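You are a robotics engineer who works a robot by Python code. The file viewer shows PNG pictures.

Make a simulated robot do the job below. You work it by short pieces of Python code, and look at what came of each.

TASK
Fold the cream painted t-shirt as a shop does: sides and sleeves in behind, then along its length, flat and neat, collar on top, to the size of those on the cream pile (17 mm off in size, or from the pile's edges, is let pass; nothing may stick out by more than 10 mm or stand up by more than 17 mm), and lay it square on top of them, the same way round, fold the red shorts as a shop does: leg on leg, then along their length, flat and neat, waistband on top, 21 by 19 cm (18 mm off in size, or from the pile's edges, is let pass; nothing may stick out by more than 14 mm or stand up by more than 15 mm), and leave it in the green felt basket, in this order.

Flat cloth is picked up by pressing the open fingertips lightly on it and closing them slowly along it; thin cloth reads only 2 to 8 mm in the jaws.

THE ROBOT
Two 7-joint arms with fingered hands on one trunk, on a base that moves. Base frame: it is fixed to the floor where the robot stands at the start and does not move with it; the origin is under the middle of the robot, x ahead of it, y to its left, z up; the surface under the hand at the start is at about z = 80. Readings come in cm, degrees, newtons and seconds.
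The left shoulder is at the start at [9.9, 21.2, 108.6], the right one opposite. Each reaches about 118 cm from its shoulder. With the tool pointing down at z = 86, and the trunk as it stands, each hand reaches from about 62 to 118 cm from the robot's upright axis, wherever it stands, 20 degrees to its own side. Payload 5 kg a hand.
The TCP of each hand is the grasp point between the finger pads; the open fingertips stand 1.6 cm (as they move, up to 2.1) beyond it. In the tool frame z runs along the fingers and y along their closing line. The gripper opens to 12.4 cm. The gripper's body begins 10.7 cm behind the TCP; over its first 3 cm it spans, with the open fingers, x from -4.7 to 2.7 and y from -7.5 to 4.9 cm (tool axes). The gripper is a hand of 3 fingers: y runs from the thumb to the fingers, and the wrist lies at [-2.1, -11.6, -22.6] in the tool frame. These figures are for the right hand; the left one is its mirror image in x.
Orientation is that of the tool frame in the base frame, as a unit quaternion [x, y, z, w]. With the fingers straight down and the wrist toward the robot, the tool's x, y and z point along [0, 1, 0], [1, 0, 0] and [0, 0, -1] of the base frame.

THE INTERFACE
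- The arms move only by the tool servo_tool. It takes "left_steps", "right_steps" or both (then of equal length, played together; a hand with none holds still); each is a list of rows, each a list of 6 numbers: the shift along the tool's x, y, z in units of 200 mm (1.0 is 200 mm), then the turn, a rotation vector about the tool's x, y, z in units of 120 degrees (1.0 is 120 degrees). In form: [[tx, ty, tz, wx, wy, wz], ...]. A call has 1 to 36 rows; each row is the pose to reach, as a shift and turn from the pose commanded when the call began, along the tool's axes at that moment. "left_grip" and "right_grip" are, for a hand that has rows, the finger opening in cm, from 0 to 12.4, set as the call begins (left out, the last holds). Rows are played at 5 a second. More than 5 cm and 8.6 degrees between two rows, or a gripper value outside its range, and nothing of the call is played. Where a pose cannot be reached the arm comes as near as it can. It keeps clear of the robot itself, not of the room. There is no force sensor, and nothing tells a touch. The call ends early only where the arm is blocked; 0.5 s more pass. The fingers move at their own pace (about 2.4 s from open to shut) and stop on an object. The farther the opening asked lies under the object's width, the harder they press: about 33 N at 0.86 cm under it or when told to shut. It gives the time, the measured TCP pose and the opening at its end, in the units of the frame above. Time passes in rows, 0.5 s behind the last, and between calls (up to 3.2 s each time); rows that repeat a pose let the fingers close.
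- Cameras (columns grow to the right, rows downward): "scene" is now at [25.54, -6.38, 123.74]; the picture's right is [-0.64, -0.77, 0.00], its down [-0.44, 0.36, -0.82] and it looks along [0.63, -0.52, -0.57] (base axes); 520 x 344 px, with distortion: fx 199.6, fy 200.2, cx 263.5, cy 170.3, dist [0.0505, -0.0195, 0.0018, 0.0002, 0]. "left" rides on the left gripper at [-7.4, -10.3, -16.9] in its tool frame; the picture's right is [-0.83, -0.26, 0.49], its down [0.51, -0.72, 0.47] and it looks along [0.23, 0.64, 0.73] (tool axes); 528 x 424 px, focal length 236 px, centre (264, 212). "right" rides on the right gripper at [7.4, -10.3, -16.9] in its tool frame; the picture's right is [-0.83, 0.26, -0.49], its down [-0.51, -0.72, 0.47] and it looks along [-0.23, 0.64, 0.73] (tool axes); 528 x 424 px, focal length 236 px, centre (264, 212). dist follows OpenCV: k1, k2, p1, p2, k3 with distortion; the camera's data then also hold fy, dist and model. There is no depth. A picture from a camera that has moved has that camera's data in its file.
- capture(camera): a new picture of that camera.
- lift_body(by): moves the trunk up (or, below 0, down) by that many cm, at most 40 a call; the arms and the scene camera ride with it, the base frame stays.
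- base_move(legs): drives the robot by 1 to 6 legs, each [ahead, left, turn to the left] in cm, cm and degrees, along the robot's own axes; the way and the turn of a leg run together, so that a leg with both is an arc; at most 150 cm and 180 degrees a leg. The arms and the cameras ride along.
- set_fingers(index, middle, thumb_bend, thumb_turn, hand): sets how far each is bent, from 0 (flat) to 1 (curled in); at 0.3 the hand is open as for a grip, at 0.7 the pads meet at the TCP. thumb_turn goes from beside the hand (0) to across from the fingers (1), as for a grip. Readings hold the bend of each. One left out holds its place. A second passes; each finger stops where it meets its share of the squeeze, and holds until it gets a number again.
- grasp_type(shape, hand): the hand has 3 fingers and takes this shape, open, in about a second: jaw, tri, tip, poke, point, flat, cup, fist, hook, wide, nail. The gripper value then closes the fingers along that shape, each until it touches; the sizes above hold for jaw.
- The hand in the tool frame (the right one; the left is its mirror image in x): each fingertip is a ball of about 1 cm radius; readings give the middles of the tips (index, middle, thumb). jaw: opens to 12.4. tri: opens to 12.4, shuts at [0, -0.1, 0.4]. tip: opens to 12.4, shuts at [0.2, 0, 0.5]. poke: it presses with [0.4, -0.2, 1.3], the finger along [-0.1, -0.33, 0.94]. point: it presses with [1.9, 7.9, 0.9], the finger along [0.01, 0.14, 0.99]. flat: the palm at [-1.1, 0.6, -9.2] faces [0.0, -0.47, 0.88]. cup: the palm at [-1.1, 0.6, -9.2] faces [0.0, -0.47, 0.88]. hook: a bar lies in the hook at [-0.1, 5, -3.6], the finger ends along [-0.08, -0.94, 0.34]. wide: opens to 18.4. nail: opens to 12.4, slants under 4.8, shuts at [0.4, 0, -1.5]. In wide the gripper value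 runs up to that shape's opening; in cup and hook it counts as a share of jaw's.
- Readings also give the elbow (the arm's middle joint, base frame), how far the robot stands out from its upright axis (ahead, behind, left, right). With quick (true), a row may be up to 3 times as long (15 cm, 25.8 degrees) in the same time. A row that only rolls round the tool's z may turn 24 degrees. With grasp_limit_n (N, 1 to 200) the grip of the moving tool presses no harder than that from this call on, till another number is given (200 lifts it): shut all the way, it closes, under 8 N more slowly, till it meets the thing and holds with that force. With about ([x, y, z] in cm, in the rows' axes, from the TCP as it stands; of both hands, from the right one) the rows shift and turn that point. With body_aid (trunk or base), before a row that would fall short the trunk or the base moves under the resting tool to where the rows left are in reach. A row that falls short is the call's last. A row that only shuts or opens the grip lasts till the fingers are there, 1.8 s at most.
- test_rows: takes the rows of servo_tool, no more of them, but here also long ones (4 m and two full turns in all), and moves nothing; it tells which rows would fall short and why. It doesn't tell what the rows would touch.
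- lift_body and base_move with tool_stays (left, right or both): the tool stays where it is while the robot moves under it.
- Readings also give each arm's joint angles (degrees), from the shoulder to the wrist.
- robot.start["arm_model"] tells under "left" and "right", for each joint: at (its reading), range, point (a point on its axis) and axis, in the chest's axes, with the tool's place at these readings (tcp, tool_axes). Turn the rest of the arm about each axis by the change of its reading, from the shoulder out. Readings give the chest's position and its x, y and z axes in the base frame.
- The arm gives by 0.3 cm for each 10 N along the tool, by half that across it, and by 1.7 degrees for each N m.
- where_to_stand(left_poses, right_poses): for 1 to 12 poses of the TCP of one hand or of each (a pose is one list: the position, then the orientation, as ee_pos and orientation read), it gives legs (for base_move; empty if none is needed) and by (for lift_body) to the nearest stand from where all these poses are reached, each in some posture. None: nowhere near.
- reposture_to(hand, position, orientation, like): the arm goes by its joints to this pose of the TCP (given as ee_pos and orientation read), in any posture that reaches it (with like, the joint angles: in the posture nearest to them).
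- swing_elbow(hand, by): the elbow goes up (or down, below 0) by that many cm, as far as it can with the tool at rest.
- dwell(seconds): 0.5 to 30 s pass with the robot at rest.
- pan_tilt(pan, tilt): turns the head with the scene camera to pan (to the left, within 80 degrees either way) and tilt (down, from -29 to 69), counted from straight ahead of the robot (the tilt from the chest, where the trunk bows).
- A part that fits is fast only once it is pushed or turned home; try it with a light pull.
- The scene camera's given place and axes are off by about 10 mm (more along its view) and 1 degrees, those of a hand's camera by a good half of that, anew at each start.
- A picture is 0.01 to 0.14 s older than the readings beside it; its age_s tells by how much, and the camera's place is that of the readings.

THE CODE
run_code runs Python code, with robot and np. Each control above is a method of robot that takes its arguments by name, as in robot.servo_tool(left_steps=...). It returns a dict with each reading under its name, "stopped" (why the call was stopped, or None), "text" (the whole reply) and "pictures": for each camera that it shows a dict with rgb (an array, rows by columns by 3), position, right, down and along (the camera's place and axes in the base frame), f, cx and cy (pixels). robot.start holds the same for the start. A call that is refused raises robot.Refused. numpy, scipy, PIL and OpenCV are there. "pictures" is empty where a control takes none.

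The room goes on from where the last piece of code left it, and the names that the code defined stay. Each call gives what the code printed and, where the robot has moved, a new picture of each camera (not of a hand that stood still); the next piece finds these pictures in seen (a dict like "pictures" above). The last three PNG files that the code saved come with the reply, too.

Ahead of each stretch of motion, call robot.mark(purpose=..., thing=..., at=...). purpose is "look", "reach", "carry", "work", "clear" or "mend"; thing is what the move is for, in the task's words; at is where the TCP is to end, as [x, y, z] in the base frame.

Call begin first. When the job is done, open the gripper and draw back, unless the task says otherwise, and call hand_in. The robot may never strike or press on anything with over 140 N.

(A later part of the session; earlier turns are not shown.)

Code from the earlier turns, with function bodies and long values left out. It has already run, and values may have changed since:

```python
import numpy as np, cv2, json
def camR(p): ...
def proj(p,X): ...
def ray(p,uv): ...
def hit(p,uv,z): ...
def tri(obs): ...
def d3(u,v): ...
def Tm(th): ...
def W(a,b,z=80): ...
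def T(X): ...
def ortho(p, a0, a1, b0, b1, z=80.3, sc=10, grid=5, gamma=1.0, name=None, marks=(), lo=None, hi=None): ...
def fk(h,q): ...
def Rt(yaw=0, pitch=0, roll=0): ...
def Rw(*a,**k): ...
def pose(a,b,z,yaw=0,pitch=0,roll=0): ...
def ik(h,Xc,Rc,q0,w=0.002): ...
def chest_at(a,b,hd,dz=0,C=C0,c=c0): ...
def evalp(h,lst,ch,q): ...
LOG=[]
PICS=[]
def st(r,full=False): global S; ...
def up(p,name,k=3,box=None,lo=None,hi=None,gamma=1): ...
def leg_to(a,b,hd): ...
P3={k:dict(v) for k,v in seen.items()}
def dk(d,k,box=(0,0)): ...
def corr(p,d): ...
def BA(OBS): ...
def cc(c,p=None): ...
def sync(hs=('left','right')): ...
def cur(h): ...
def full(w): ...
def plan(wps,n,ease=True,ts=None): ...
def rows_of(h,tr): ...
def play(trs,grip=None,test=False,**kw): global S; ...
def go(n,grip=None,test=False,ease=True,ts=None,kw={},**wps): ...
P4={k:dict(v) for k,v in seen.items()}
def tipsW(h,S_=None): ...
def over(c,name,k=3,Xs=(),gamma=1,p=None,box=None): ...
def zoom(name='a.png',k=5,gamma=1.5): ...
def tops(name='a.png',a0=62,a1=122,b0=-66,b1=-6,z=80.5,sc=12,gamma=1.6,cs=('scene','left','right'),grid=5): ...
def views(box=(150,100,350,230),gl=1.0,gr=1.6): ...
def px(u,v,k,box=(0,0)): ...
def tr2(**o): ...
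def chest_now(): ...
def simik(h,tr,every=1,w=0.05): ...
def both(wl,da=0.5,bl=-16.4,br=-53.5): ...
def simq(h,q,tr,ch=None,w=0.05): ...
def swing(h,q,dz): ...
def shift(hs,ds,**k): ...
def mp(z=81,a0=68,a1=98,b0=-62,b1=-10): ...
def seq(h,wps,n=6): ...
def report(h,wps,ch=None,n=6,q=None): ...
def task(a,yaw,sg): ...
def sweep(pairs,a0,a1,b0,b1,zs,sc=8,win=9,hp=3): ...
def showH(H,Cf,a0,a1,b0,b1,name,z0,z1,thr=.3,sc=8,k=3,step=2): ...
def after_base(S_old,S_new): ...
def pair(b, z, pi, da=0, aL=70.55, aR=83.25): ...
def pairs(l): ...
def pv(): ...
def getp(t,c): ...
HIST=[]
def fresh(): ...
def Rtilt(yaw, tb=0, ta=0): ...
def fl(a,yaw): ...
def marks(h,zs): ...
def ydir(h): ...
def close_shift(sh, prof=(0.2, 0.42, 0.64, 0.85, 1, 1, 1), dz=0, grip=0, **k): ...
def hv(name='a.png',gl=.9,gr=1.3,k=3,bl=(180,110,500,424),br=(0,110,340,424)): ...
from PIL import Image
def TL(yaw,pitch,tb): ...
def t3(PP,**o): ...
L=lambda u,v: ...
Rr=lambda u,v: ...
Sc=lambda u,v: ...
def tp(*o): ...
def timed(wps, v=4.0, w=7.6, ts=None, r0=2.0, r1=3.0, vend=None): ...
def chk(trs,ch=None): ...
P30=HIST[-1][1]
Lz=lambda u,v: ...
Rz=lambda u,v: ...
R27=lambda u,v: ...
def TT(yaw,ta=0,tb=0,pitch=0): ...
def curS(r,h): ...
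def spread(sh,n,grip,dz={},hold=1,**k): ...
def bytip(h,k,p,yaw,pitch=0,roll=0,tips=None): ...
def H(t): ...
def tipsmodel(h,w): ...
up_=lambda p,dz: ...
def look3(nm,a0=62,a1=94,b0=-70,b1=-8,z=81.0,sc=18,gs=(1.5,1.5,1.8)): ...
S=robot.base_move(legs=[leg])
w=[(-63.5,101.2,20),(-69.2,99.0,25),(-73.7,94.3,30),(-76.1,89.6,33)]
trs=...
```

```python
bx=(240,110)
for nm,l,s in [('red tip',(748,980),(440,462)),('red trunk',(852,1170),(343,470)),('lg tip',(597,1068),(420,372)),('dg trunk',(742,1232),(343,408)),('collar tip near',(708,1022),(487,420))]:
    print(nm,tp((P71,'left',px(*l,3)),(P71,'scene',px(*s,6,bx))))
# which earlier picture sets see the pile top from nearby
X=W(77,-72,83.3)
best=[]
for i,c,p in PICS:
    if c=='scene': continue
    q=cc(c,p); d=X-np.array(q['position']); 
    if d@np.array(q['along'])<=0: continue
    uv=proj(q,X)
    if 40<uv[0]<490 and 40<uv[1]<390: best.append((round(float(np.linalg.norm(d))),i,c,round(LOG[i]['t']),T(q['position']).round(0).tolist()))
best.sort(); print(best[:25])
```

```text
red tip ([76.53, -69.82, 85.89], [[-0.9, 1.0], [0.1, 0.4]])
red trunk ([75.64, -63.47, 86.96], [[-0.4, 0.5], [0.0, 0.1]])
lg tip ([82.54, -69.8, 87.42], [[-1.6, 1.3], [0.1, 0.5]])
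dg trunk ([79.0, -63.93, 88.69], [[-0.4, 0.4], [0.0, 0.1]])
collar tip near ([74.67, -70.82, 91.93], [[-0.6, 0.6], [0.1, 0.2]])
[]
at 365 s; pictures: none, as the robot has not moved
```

```python
best=[]
for n in range(0,71):
    nm='P' if n==0 else f'P{n}'
    if nm not in globals() or not isinstance(globals()[nm],dict): continue
    for c,p in globals()[nm].items():
        try: q=cc(c,p)
        except Exception as e: continue
        d=X-np.array(q['position'])
        if d@np.array(q['along'])<=0: continue
        uv=proj(q,X)
        if 30<uv[0]<500 and 30<uv[1]<400 and c!='scene': best.append((round(float(np.linalg.norm(d))),nm,c,T(q['position']).round(0).tolist()))
best.sort(); 
for b in best[:30]: print(b)
print(len(PICS), type(HIST), len(HIST))
```

```text
(24, 'P64', 'right', [75.0, -81.0, 105.0])
(24, 'P65', 'left', [63.0, -67.0, 103.0])
(25, 'P62', 'right', [74.0, -82.0, 106.0])
(25, 'P64', 'left', [63.0, -60.0, 100.0])
(25, 'P66', 'left', [64.0, -65.0, 103.0])
(25, 'P66', 'right', [76.0, -87.0, 103.0])
(26, 'P65', 'right', [75.0, -89.0, 103.0])
(26, 'P8', 'right', [76.0, -60.0, 106.0])
(27, 'P70', 'right', [75.0, -95.0, 98.0])
(28, 'P63', 'right', [75.0, -73.0, 111.0])
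(29, 'P63', 'left', [63.0, -54.0, 101.0])
(30, 'P62', 'left', [61.0, -60.0, 106.0])
(30, 'P70', 'left', [63.0, -76.0, 110.0])
(31, 'P8', 'left', [63.0, -46.0, 92.0])
(32, 'P4', 'right', [71.0, -46.0, 101.0])
(34, 'P30', 'left', [72.0, -42.0, 98.0])
(37, 'P60', 'left', [65.0, -40.0, 99.0])
(38, 'P9', 'right', [80.0, -65.0, 121.0])
(39, 'P59', 'left', [66.0, -41.0, 104.0])
(39, 'P61', 'left', [62.0, -43.0, 105.0])
(40, 'P69', 'left', [63.0, -55.0, 116.0])
(42, 'P68', 'left', [63.0, -35.0, 98.0])
(44, 'P9', 'left', [67.0, -45.0, 117.0])
(45, 'P29', 'left', [68.0, -31.0, 98.0])
(45, 'P67', 'left', [63.0, -34.0, 104.0])
(47, 'P28', 'left', [67.0, -31.0, 103.0])
(48, 'P3', 'right', [71.0, -46.0, 123.0])
(56, 'P7', 'left', [67.0, -36.0, 125.0])
(61, 'P23', 'left', [65.0, -14.0, 98.0])
(62, 'P24', 'left', [66.0, -13.0, 99.0])
3 <class 'list'> 78
at 365 s; pictures: none, as the robot has not moved
```

```python
ims=[ortho(cc(c,PP[c]),64,90,-88,-56,z=83.3,sc=20,grid=2,gamma=1.2) for PP,c in ((P4,'right'),(P3,'right'),(P30,'left'),(P61,'left'),(P62,'right'),(P63,'right'))]
Image.fromarray(np.vstack([np.hstack(ims[:3]),np.hstack(ims[3:])])).save('a.png')
```

```text
at 365 s; pictures: a.png
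```

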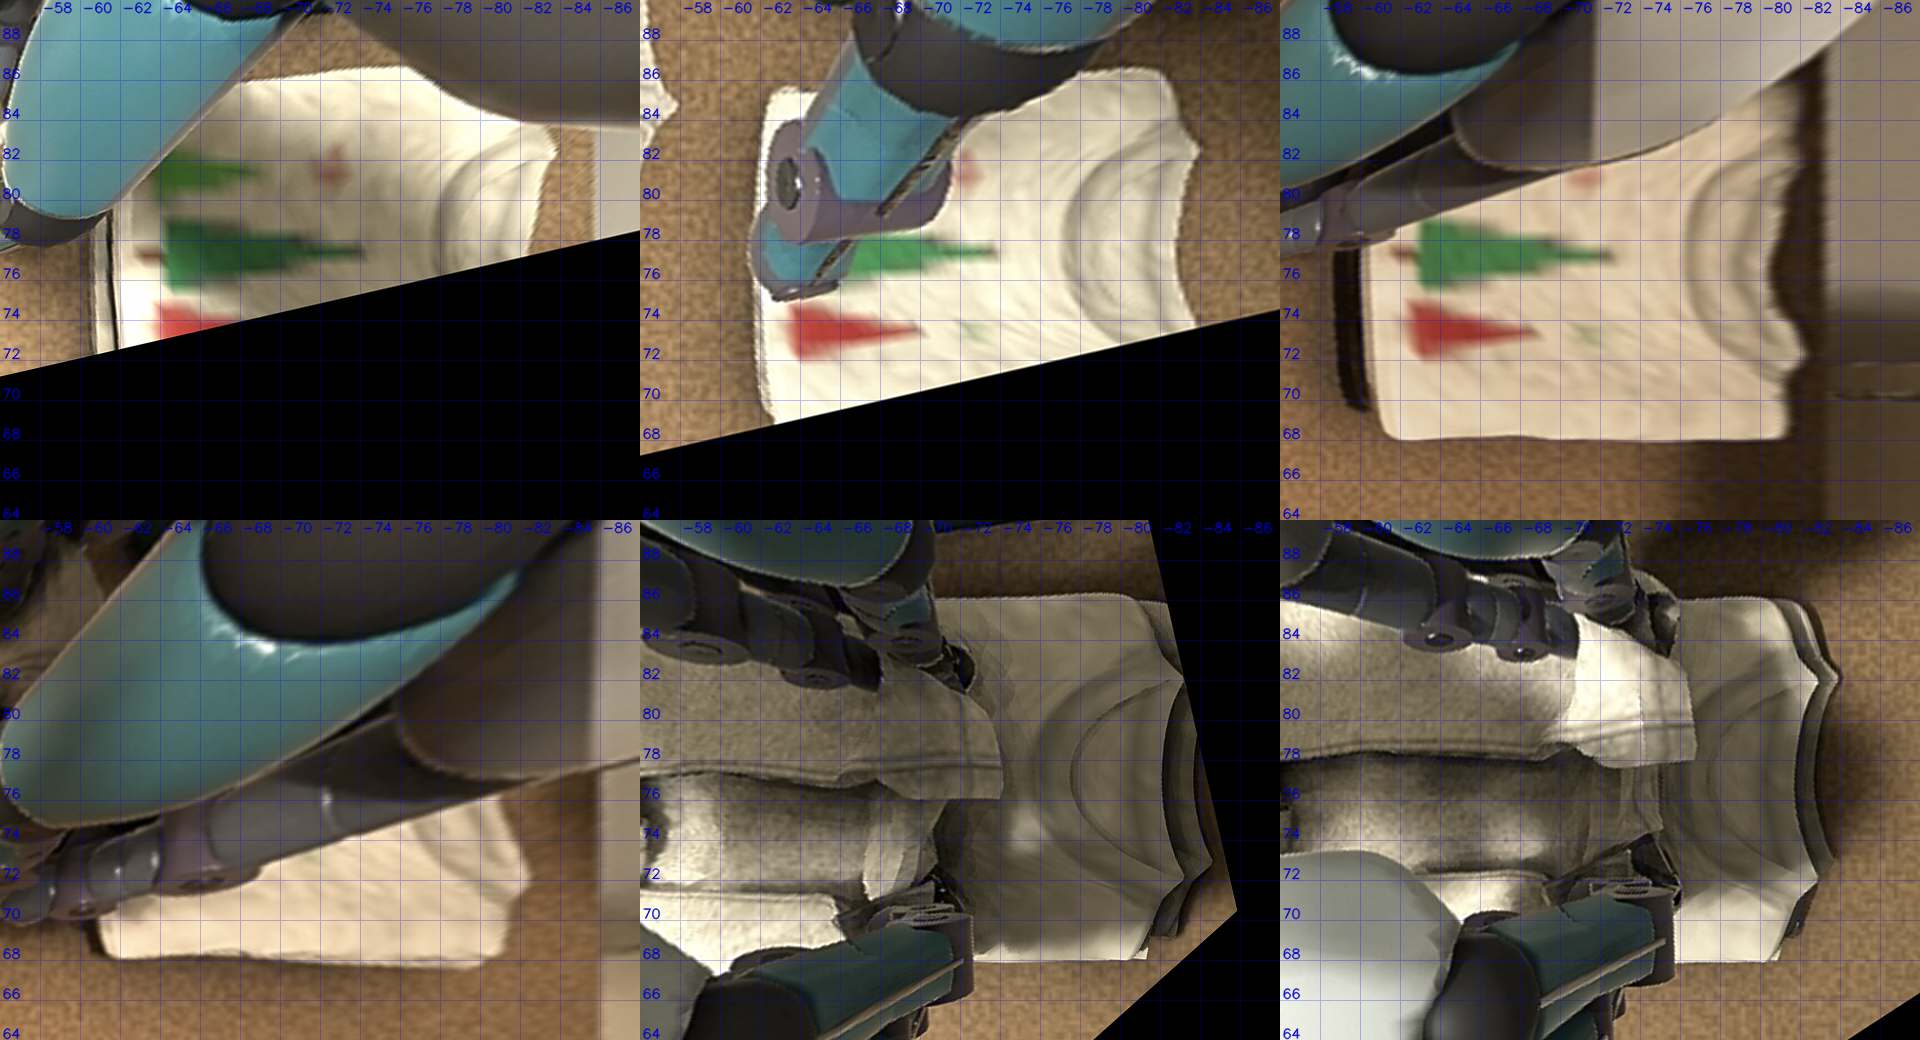

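```python
robot.mark(purpose='work',thing='cream t-shirt',at=[float(x) for x in W(70.7,-75.1,88.3)])
trs=timed({'left':[(70.7,-75.1,88.3,-90,-32,0)],'right':[(83.3,-75.2,88.3,90,34,0)]},v=1.0)
chk(trs); play(trs)
look3('P72',60,95,-92,-52,z=86,sc=16)
over('left','b.png',3,gamma=0.8,p=P72['left'],box=(100,150,420,424));over('right','c.png',3,gamma=0.5,p=P72['right'],box=(0,130,350,424));
```

```text
left 5 rows; maxstep 0.0 |q6|min 77.0 err 0.0 marg 16.0 end [103.  -7. -97.  74.  83. -77.  -8.] elb [ 63. -35. 120.]
right 5 rows; maxstep 0.0 |q6|min 79.0 err 0.0 marg 32.0 end [ 65.  48. -44.  69. 132. -79. -91.] elb [  42. -102.  105.]
t 366.7 stopped None wall 35s ["left joints allow a turn about the tool's z of", "right joints allow a turn about the tool's z of"]
  left [ 70.81 -75.13  88.32] err [ 0.11 -0.03  0.02] rot [ 0.1 -0.   0. ] w 0.01 tipz [87.34 87.56 88.51] tips [[-0.99, 0.96, 0.55], [1.62, 0.6, 0.52], [0.11, -1.13, 0.49]] elb [ 63. -34. 119.] q [101.  -6. -94.  74.  80. -79.  -8.]
  right [ 83.31 -75.14  88.39] err [0.01 0.06 0.09] rot [0.2 0.  0. ] w 0.0 tipz [88.29 88.2  87.23] tips [[0.39, 0.47, 0.43], [-1.52, 0.55, 0.6], [-0.06, -1.46, 0.42]] elb [  41. -102.  105.] q [ 65.  49. -44.  70. 132. -79. -91.]
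at 367 s; pictures: scene, right, left, a.png, b.png, c.png
```

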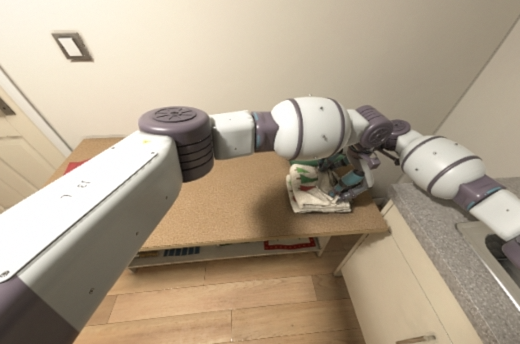

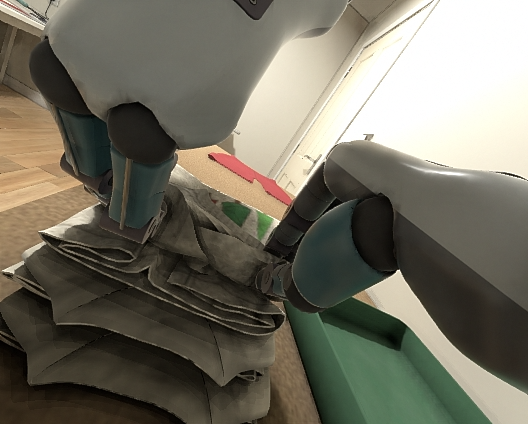

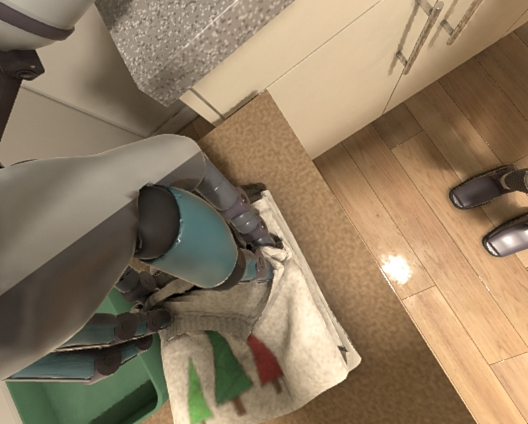

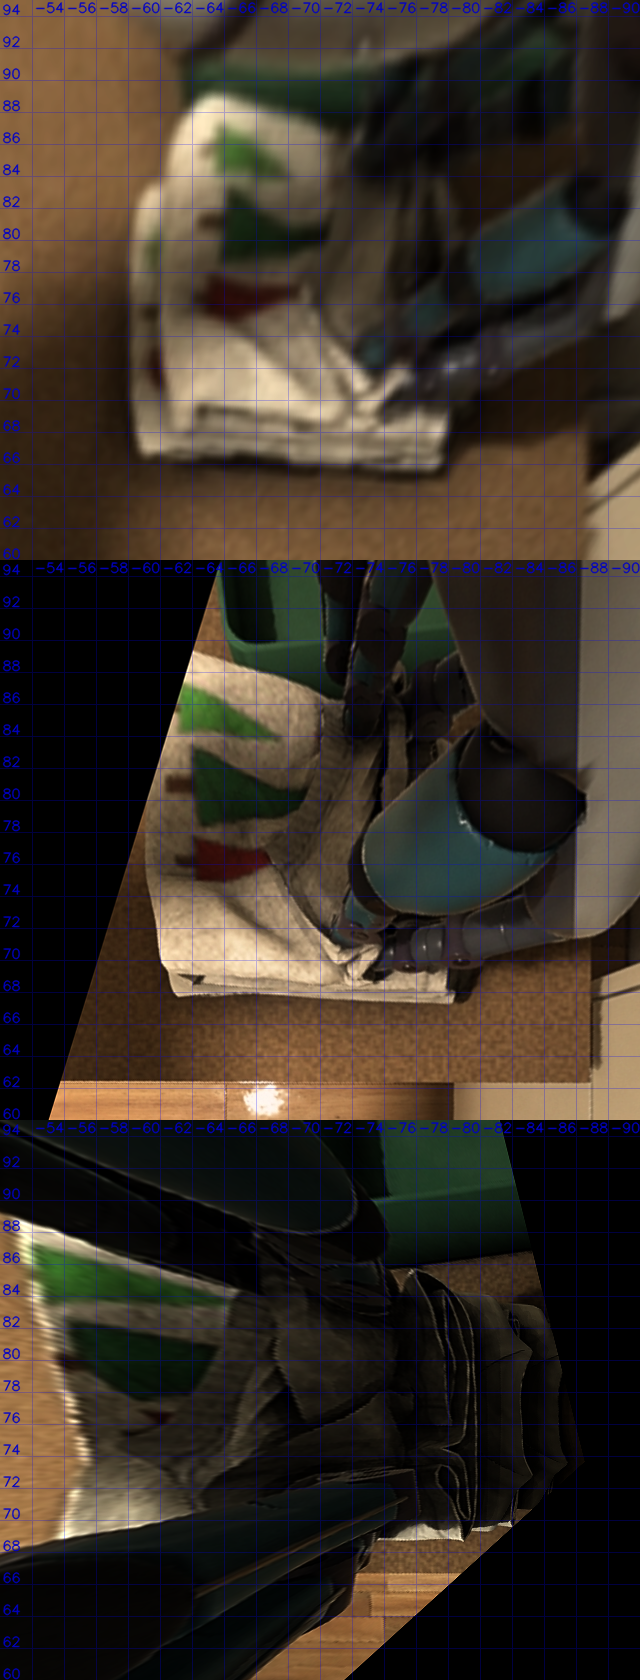

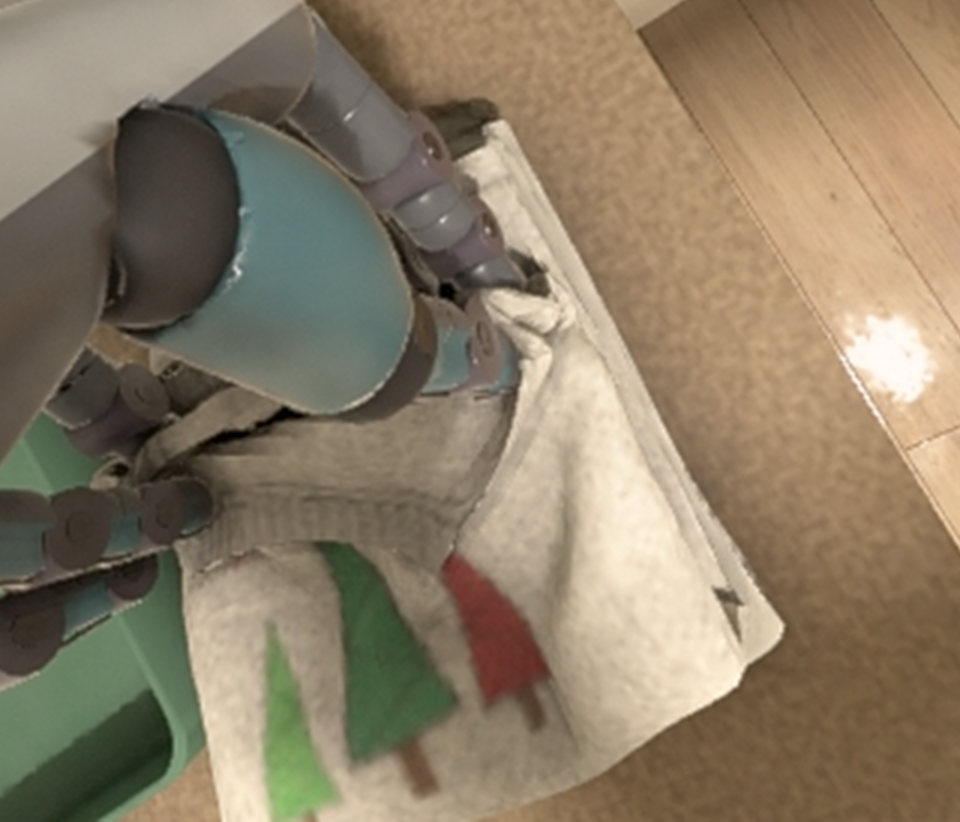

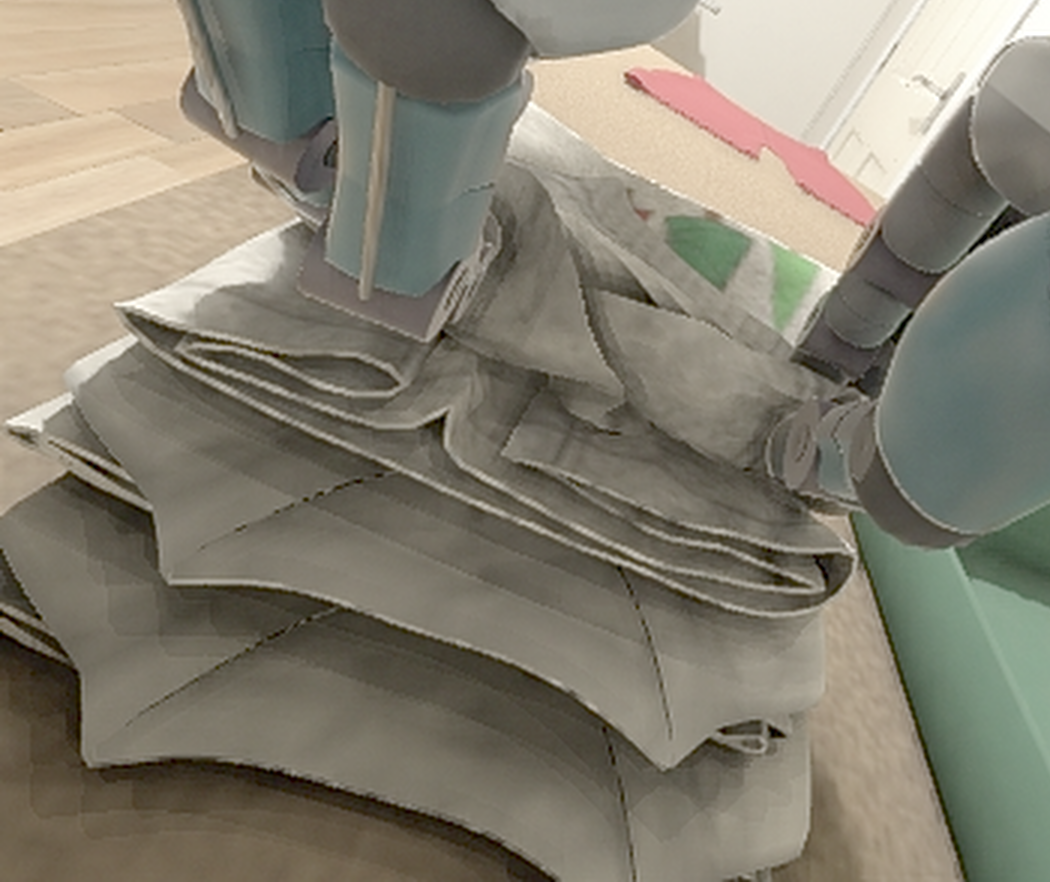

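```python
robot.mark(purpose='clear',thing='cream t-shirt',at=[float(x) for x in W(70.7,-80,95)])
def rel(a,b,z,yaw,sg):
    return [(a,b-0.2,z+0.3,yaw,sg*32,0),(a,b-0.5,z+0.5,yaw,sg*31,0),(a,b-0.9,z+0.6,yaw,sg*30,0),(a,b-1.8,z+0.7,yaw,sg*25,0),(a,b-2.8,z+0.8,yaw,sg*20,0),(a,b-3.8,z+1.1,yaw,sg*16,0),(a,b-4.8,z+1.6,yaw,sg*12,0),(a,b-5.5,z+2.8,yaw,sg*9,0),(a,b-5.7,z+4.6,yaw,sg*7,0),(a,b-5.4,z+6.2,yaw,sg*6,0),(a,b-5.0,z+7.0,yaw,sg*5,0)]
trs={'left':np.array(rel(70.7,-75.1,88.3,-90,-1)),'right':np.array(rel(83.3,-75.2,88.3,90,1))}
chk(trs)
```

```text
left 11 rows; maxstep 4.0 |q6|min 63.0 err 0.0 marg 16.0 end [ 97.   2. -84.  85.  79. -63.  -9.] elb [ 63. -27. 116.]
right 11 rows; maxstep 4.0 |q6|min 78.0 err 0.0 marg 34.0 end [ 79.  55. -52.  82. 110. -81. -72.] elb [  43. -105.  114.]
at 367 s; pictures: none, as the robot has not moved
```

```python
play(trs,grip=2.5)
look3('P73',60,95,-92,-52,z=86.5,sc=16)
over('left','b.png',3,gamma=0.8,p=P73['left'],box=(100,150,528,424));over('right','c.png',3,gamma=0.6,p=P73['right'],box=(0,130,400,424));
```

```text
t 369.3 stopped None wall 35s ["left joints allow a turn about the tool's z of", "right joints allow a turn about the tool's z of"]
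  left [ 70.68 -80.19  95.12] err [-0.02 -0.09 -0.18] rot [0.  0.  0.1] w 2.62 tipz [94.43 94.47 94.99] tips [[-0.79, 2.22, 0.5], [1.65, 2.2, 0.46], [-0.11, -2.25, 0.33]] elb [ 64. -27. 116.] q [ 97.   2. -84.  86.  79. -63.  -9.]
  right [ 83.21 -80.15  95.37] err [-0.09  0.05  0.07] rot [-0.   0.1 -0.2] w 2.54 tipz [95.1  95.03 94.77] tips [[0.9, 2.2, 0.47], [-1.65, 2.22, 0.53], [-0.07, -2.45, 0.39]] elb [  43. -105.  114.] q [ 79.  56. -52.  82. 110. -81. -72.]
at 369 s; pictures: scene, right, left, a.png, b.png, c.png
```

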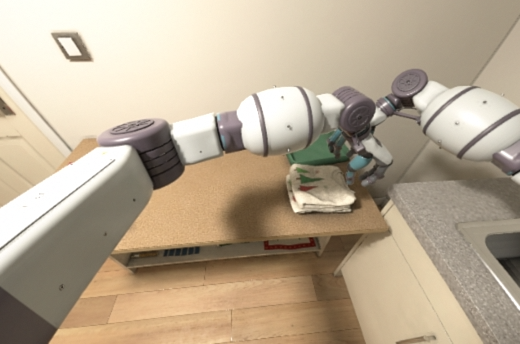

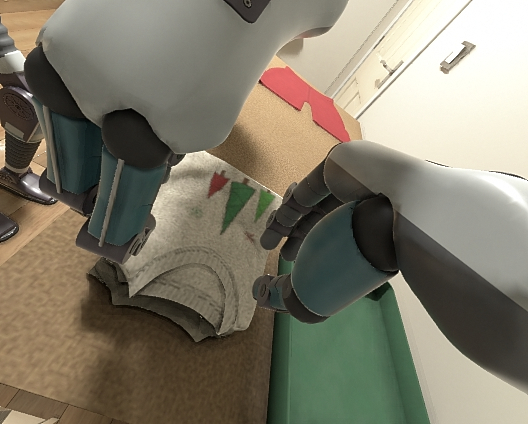

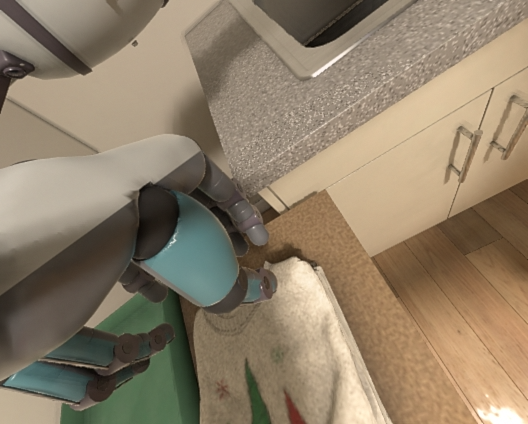

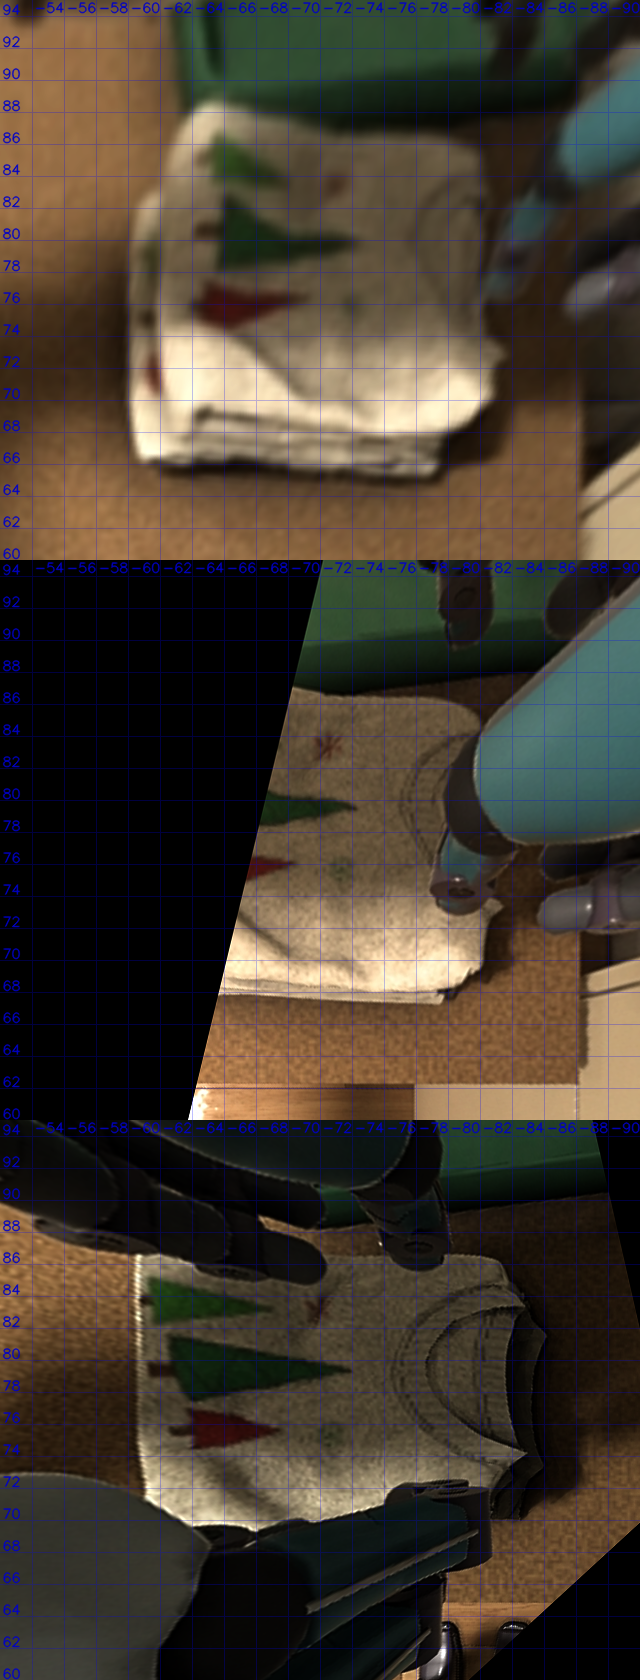

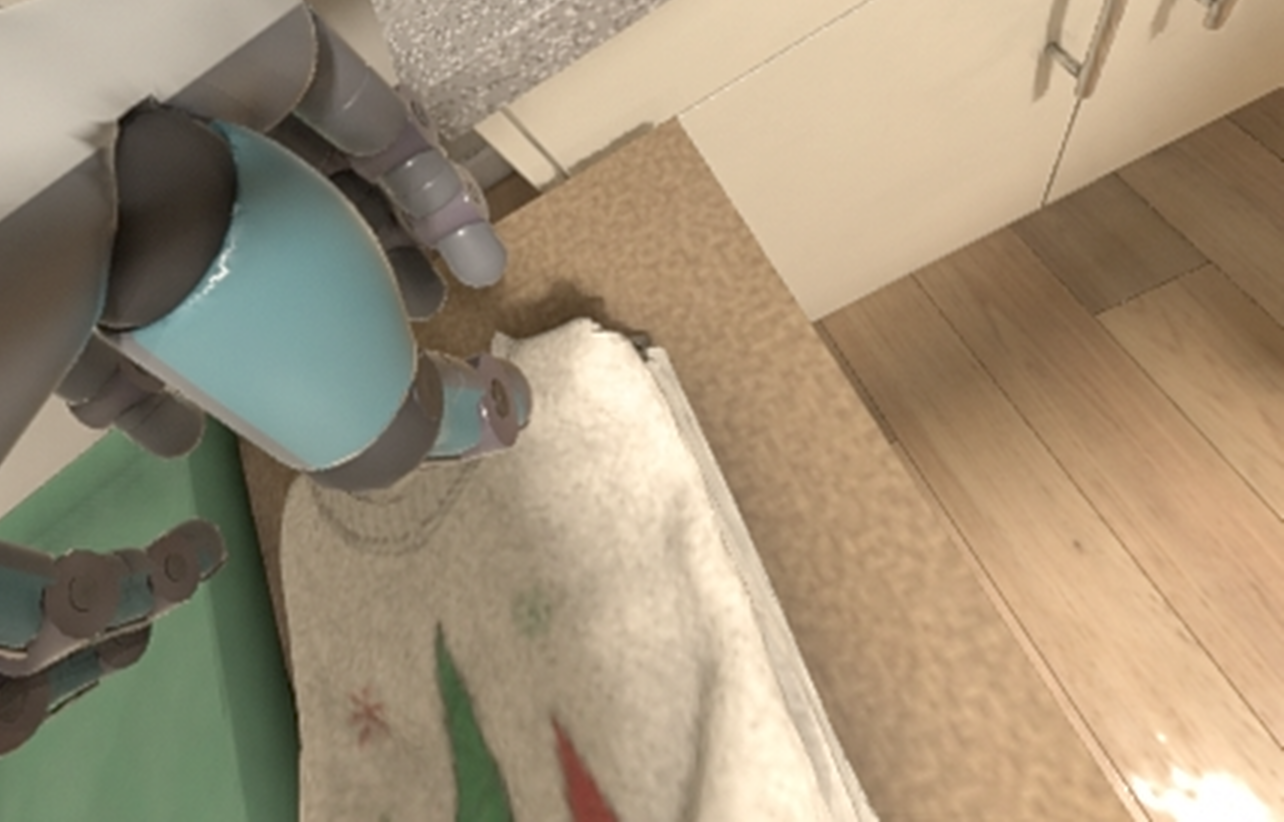

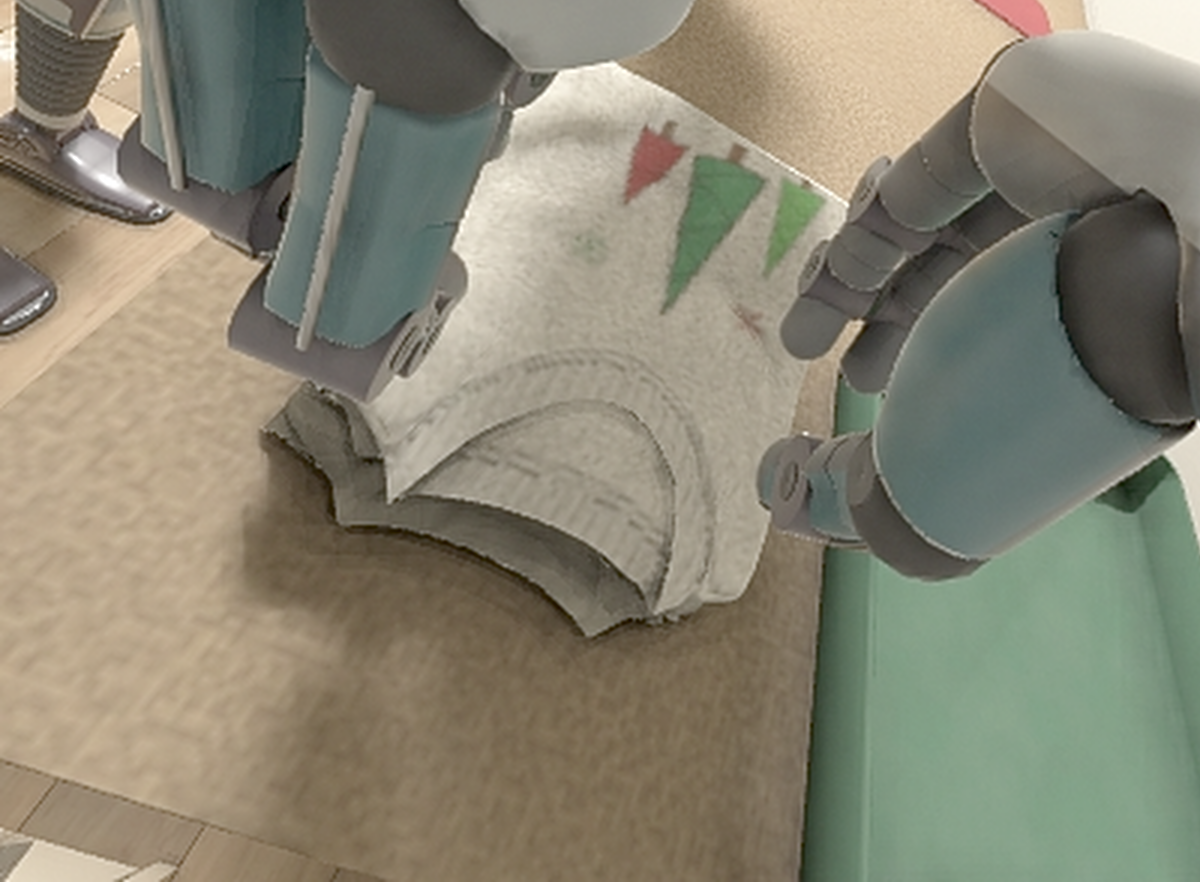

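```python
Lb=(100,150);Rb=(0,130)
for nm,l,r in [('dg tip',(440,624),(664,312)),('red tip',(556,718),(626,204)),('red star',(368,715),(750,322)),('green star',(533,610),(588,243)),('collar tip near',(497,333),(389,500))]:
    print(nm,tp((P73,'left',px(*l,3,Lb)),(P73,'right',px(*r,3,Rb))))
over('scene','a.png',12,gamma=1.0,p=P73['scene'],box=(270,145,380,225));over('right','c.png',6,gamma=0.8,p=P73['right'],box=(70,135,310,355));
```

```text
dg tip ([79.24, -74.12, 86.9], [[-0.7, 0.7], [-0.8, 0.1]])
red tip ([75.61, -70.26, 87.34], [[-0.5, 0.7], [-0.6, 0.0]])
red star ([82.97, -72.4, 87.03], [[-0.7, 0.7], [-0.6, 0.1]])
green star ([75.15, -73.28, 87.46], [[-0.1, 0.2], [-0.2, -0.0]])
collar tip near ([74.06, -84.31, 84.55], [[0.0, -0.0], [0.0, -0.0]])
at 369 s; pictures: a.png, c.png
```

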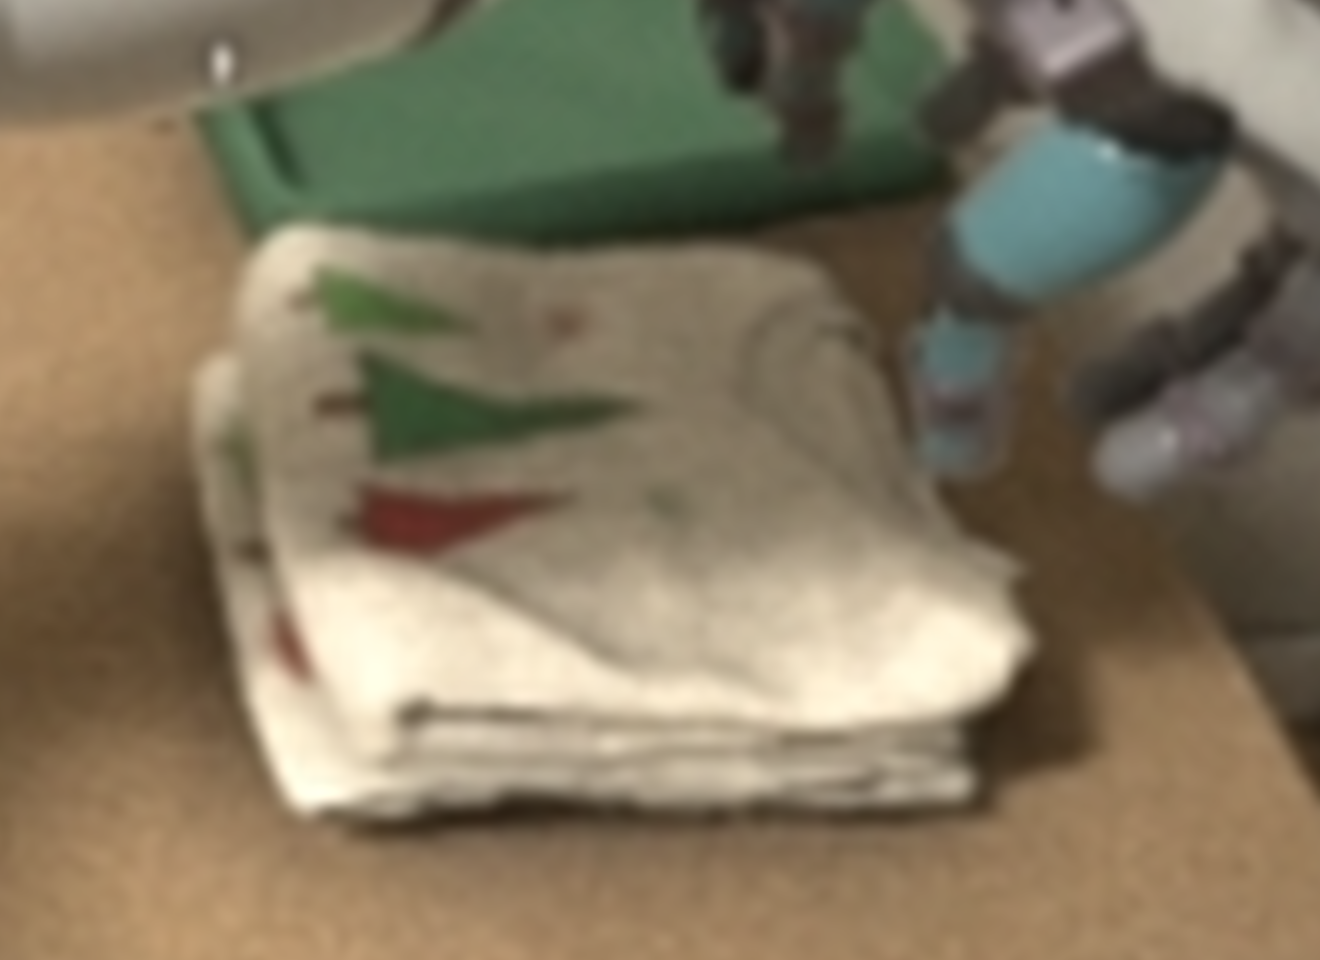

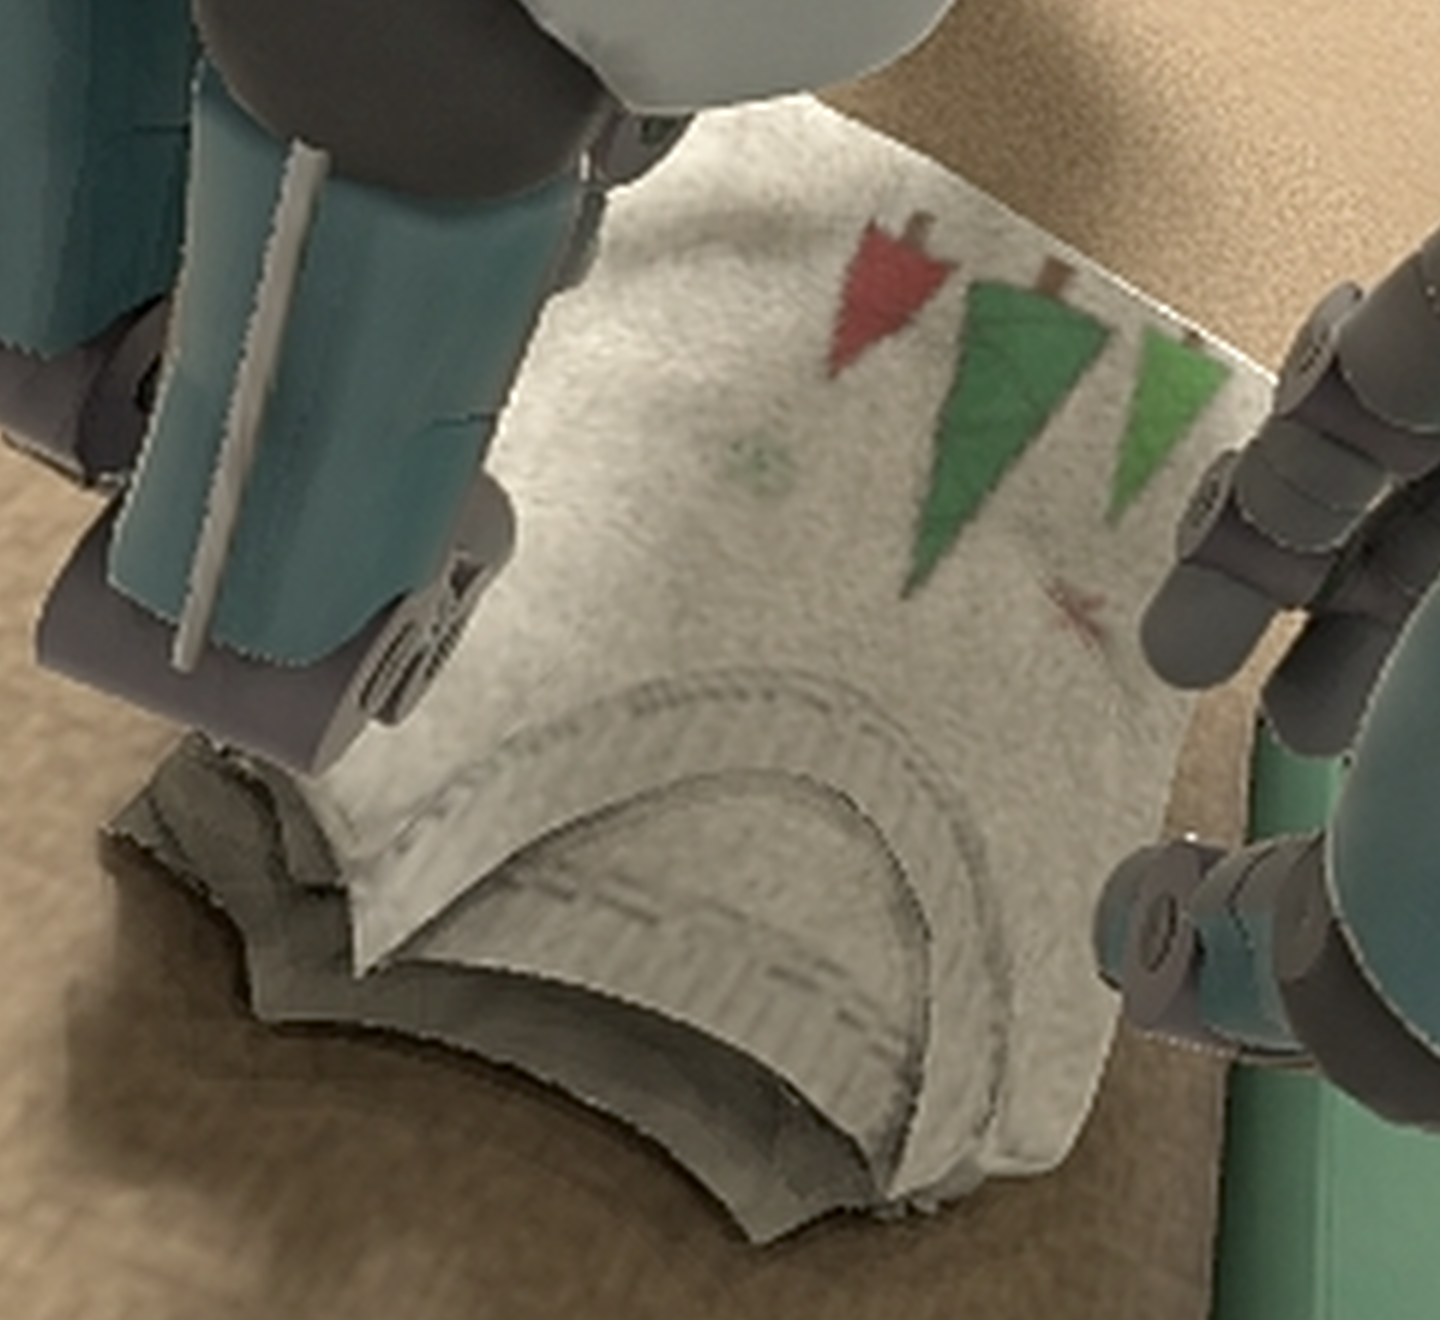

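```python
Rb=(70,135);Sb=(270,145)
for nm,r,s in [('red trunk',(925,213),(335,527)),('dg trunk',(1060,260),(315,407)),('dg base near',(972,283),(375,463)),('dg base far',(1114,328),(362,352)),('lg base near',(1143,326),(328,333)),('lg base far',(1230,368),(316,268)),('red base far',(957,262),(358,488)),('lg tip',(1110,528),(480,325)),('dg tip',(905,600),(650,408)),('red tip',(830,382),(585,497)),('red star',(1075,615),(565,322)),('green star',(757,462),(665,503)),('collar near',(360,975),(1020,575)),('collar far',(888,1200),(875,345))]:
    print(nm,tp((P73,'right',px(*r,6,Rb)),(P73,'scene',px(*s,12,Sb))))
for z in (84,85,86,87):
    print(z,[T(hit(cc('scene',P73['scene']),px(*s,12,Sb),z)).round(1)[:2].tolist() for s in [(240,310),(258,500),(290,620),(355,750),(400,765),(300,228),(600,250),(810,265),(1030,640),(800,728)]])
```

```text
red trunk ([75.42, -63.6, 87.18], [[-0.9, 0.1], [-0.2, -0.4]])
dg trunk ([78.99, -63.63, 88.35], [[-0.3, 0.0], [-0.1, -0.1]])
dg base near ([77.36, -65.23, 87.51], [[-0.3, 0.0], [-0.1, -0.1]])
dg base far ([80.81, -65.37, 88.79], [[-0.8, 0.1], [-0.1, -0.3]])
lg base near ([81.6, -64.53, 88.73], [[-0.1, -0.0], [-0.0, -0.0]])
lg base far ([84.03, -64.59, 89.14], [[-0.1, -0.0], [-0.0, -0.1]])
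red base far ([76.75, -64.59, 87.23], [[-0.7, 0.1], [-0.2, -0.3]])
lg tip ([82.91, -69.87, 87.32], [[-0.4, 0.0], [-0.1, -0.1]])
dg tip ([79.26, -74.35, 87.04], [[-0.3, 0.0], [-0.1, -0.1]])
red tip ([75.5, -70.96, 87.85], [[-1.6, 0.2], [-0.4, -0.5]])
red star ([82.84, -72.63, 87.27], [[-0.2, 0.0], [-0.1, -0.1]])
green star ([75.2, -73.45, 87.5], [[-0.4, 0.0], [-0.1, -0.1]])
collar near ([73.98, -84.52, 84.67], [[-2.2, 0.6], [-0.5, -0.4]])
collar far ([84.08, -84.15, 83.95], [[-0.7, 0.2], [-0.1, -0.2]])
84 [[87.2, -63.3], [79.0, -62.4], [74.3, -62.5], [69.6, -63.5], [69.0, -64.6], [90.9, -66.1], [89.1, -76.3], [87.8, -83.3], [71.9, -84.4], [69.4, -76.5]]
85 [[86.3, -63.0], [78.2, -62.1], [73.6, -62.2], [69.0, -63.2], [68.4, -64.3], [89.9, -65.8], [88.1, -75.8], [86.8, -82.7], [71.2, -83.7], [68.8, -76.0]]
86 [[85.3, -62.7], [77.4, -61.9], [72.9, -62.0], [68.4, -62.9], [67.8, -64.0], [89.0, -65.5], [87.1, -75.3], [85.9, -82.0], [70.6, -83.1], [68.1, -75.5]]
87 [[84.4, -62.5], [76.6, -61.6], [72.2, -61.7], [67.7, -62.6], [67.2, -63.7], [88.0, -65.1], [86.2, -74.8], [84.9, -81.4], [69.9, -82.5], [67.5, -75.0]]
at 369 s; pictures: none, as the robot has not moved
```

```python
robot.mark(purpose='work',thing='cream t-shirt',at=[float(x) for x in W(83.0,-70.6,86.7)])
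wl=[(70.7,-73.5,94.0,-90,-2,0),(70.5,-70.9,91.5,-90,0,0),(70.5,-70.7,86.6,-90,0,0)]
wr=[(83.3,-73.5,94.0,90,2,0),(83.1,-70.9,91.5,90,0,0),(83.1,-70.7,86.7,90,0,0)]
trs=timed({'left':wl,'right':wr},v=2.5,vend=0.6)
chk(trs); print(trs['right'].round(1))
```

```text
left 11 rows; maxstep 3.0 |q6|min 55.0 err 0.0 marg 26.0 end [ 89.  15. -85.  94.  76. -55. -15.] elb [ 60. -17. 110.]
right 11 rows; maxstep 3.0 |q6|min 73.0 err 0.0 marg 34.0 end [ 76.  49. -58.  86. 100. -73. -65.] elb [  45. -102.  110.]
[[ 83.3 -79.6  95.3  90.    4.8   0. ]
 [ 83.3 -77.8  95.1  90.    4.1   0. ]
 [ 83.3 -75.5  94.7  90.    3.1   0. ]
 [ 83.3 -73.3  93.9  90.    1.9   0. ]
 [ 83.2 -71.4  92.5  90.    0.4   0. ]
 [ 83.1 -70.8  90.5  90.    0.    0. ]
 [ 83.1 -70.7  88.9  90.    0.    0. ]
 [ 83.1 -70.7  87.8  90.    0.    0. ]
 [ 83.1 -70.7  87.1  90.    0.    0. ]
 [ 83.1 -70.7  86.8  90.    0.    0. ]
 [ 83.1 -70.7  86.7  90.    0.    0. ]]
at 369 s; pictures: none, as the robot has not moved
```

```python
play(trs,grip=10.2)
for h in ('left','right'): print(h,[T(x).round(2) for x in tipsW(h)])
look3('P74',60,95,-92,-52,z=86,sc=16)
over('left','b.png',3,gamma=0.9,p=P74['left'],box=(100,100,528,424));over('right','c.png',3,gamma=0.7,p=P74['right'],box=(0,100,400,424));
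```

```text
t 371.9 stopped None wall 20s ["left joints allow a turn about the tool's z of", "right joints allow a turn about the tool's z of"]
  left [ 70.48 -70.65  86.69] err [-0.02  0.05  0.09] rot [ 0.   0.2 -0.1] w 10.24 tipz [86.21 86.09 86.39] tips [[-0.84, 6.06, 0.47], [1.61, 6.18, 0.6], [-0.06, -6.17, 0.3]] elb [ 60. -17. 110.] q [ 90.  15. -85.  94.  76. -54. -14.]
  right [ 82.98 -70.64  86.81] err [-0.12  0.06  0.11] rot [-0.  -0.2 -0.2] w 10.28 tipz [86.33 86.29 86.36] tips [[0.88, 6.06, 0.48], [-1.66, 5.96, 0.53], [0.04, -6.14, 0.44]] elb [  46. -102.  110.] q [ 77.  49. -59.  86. 100. -73. -65.]
left [array([ 69.65, -76.71,  86.21]), array([ 72.1 , -76.82,  86.09]), array([ 70.41, -64.48,  86.39])]
right [array([ 82.08, -64.58,  86.33]), array([ 84.62, -64.67,  86.29]), array([ 82.96, -76.78,  86.36])]
at 372 s; pictures: scene, right, left, a.png, b.png, c.png
```

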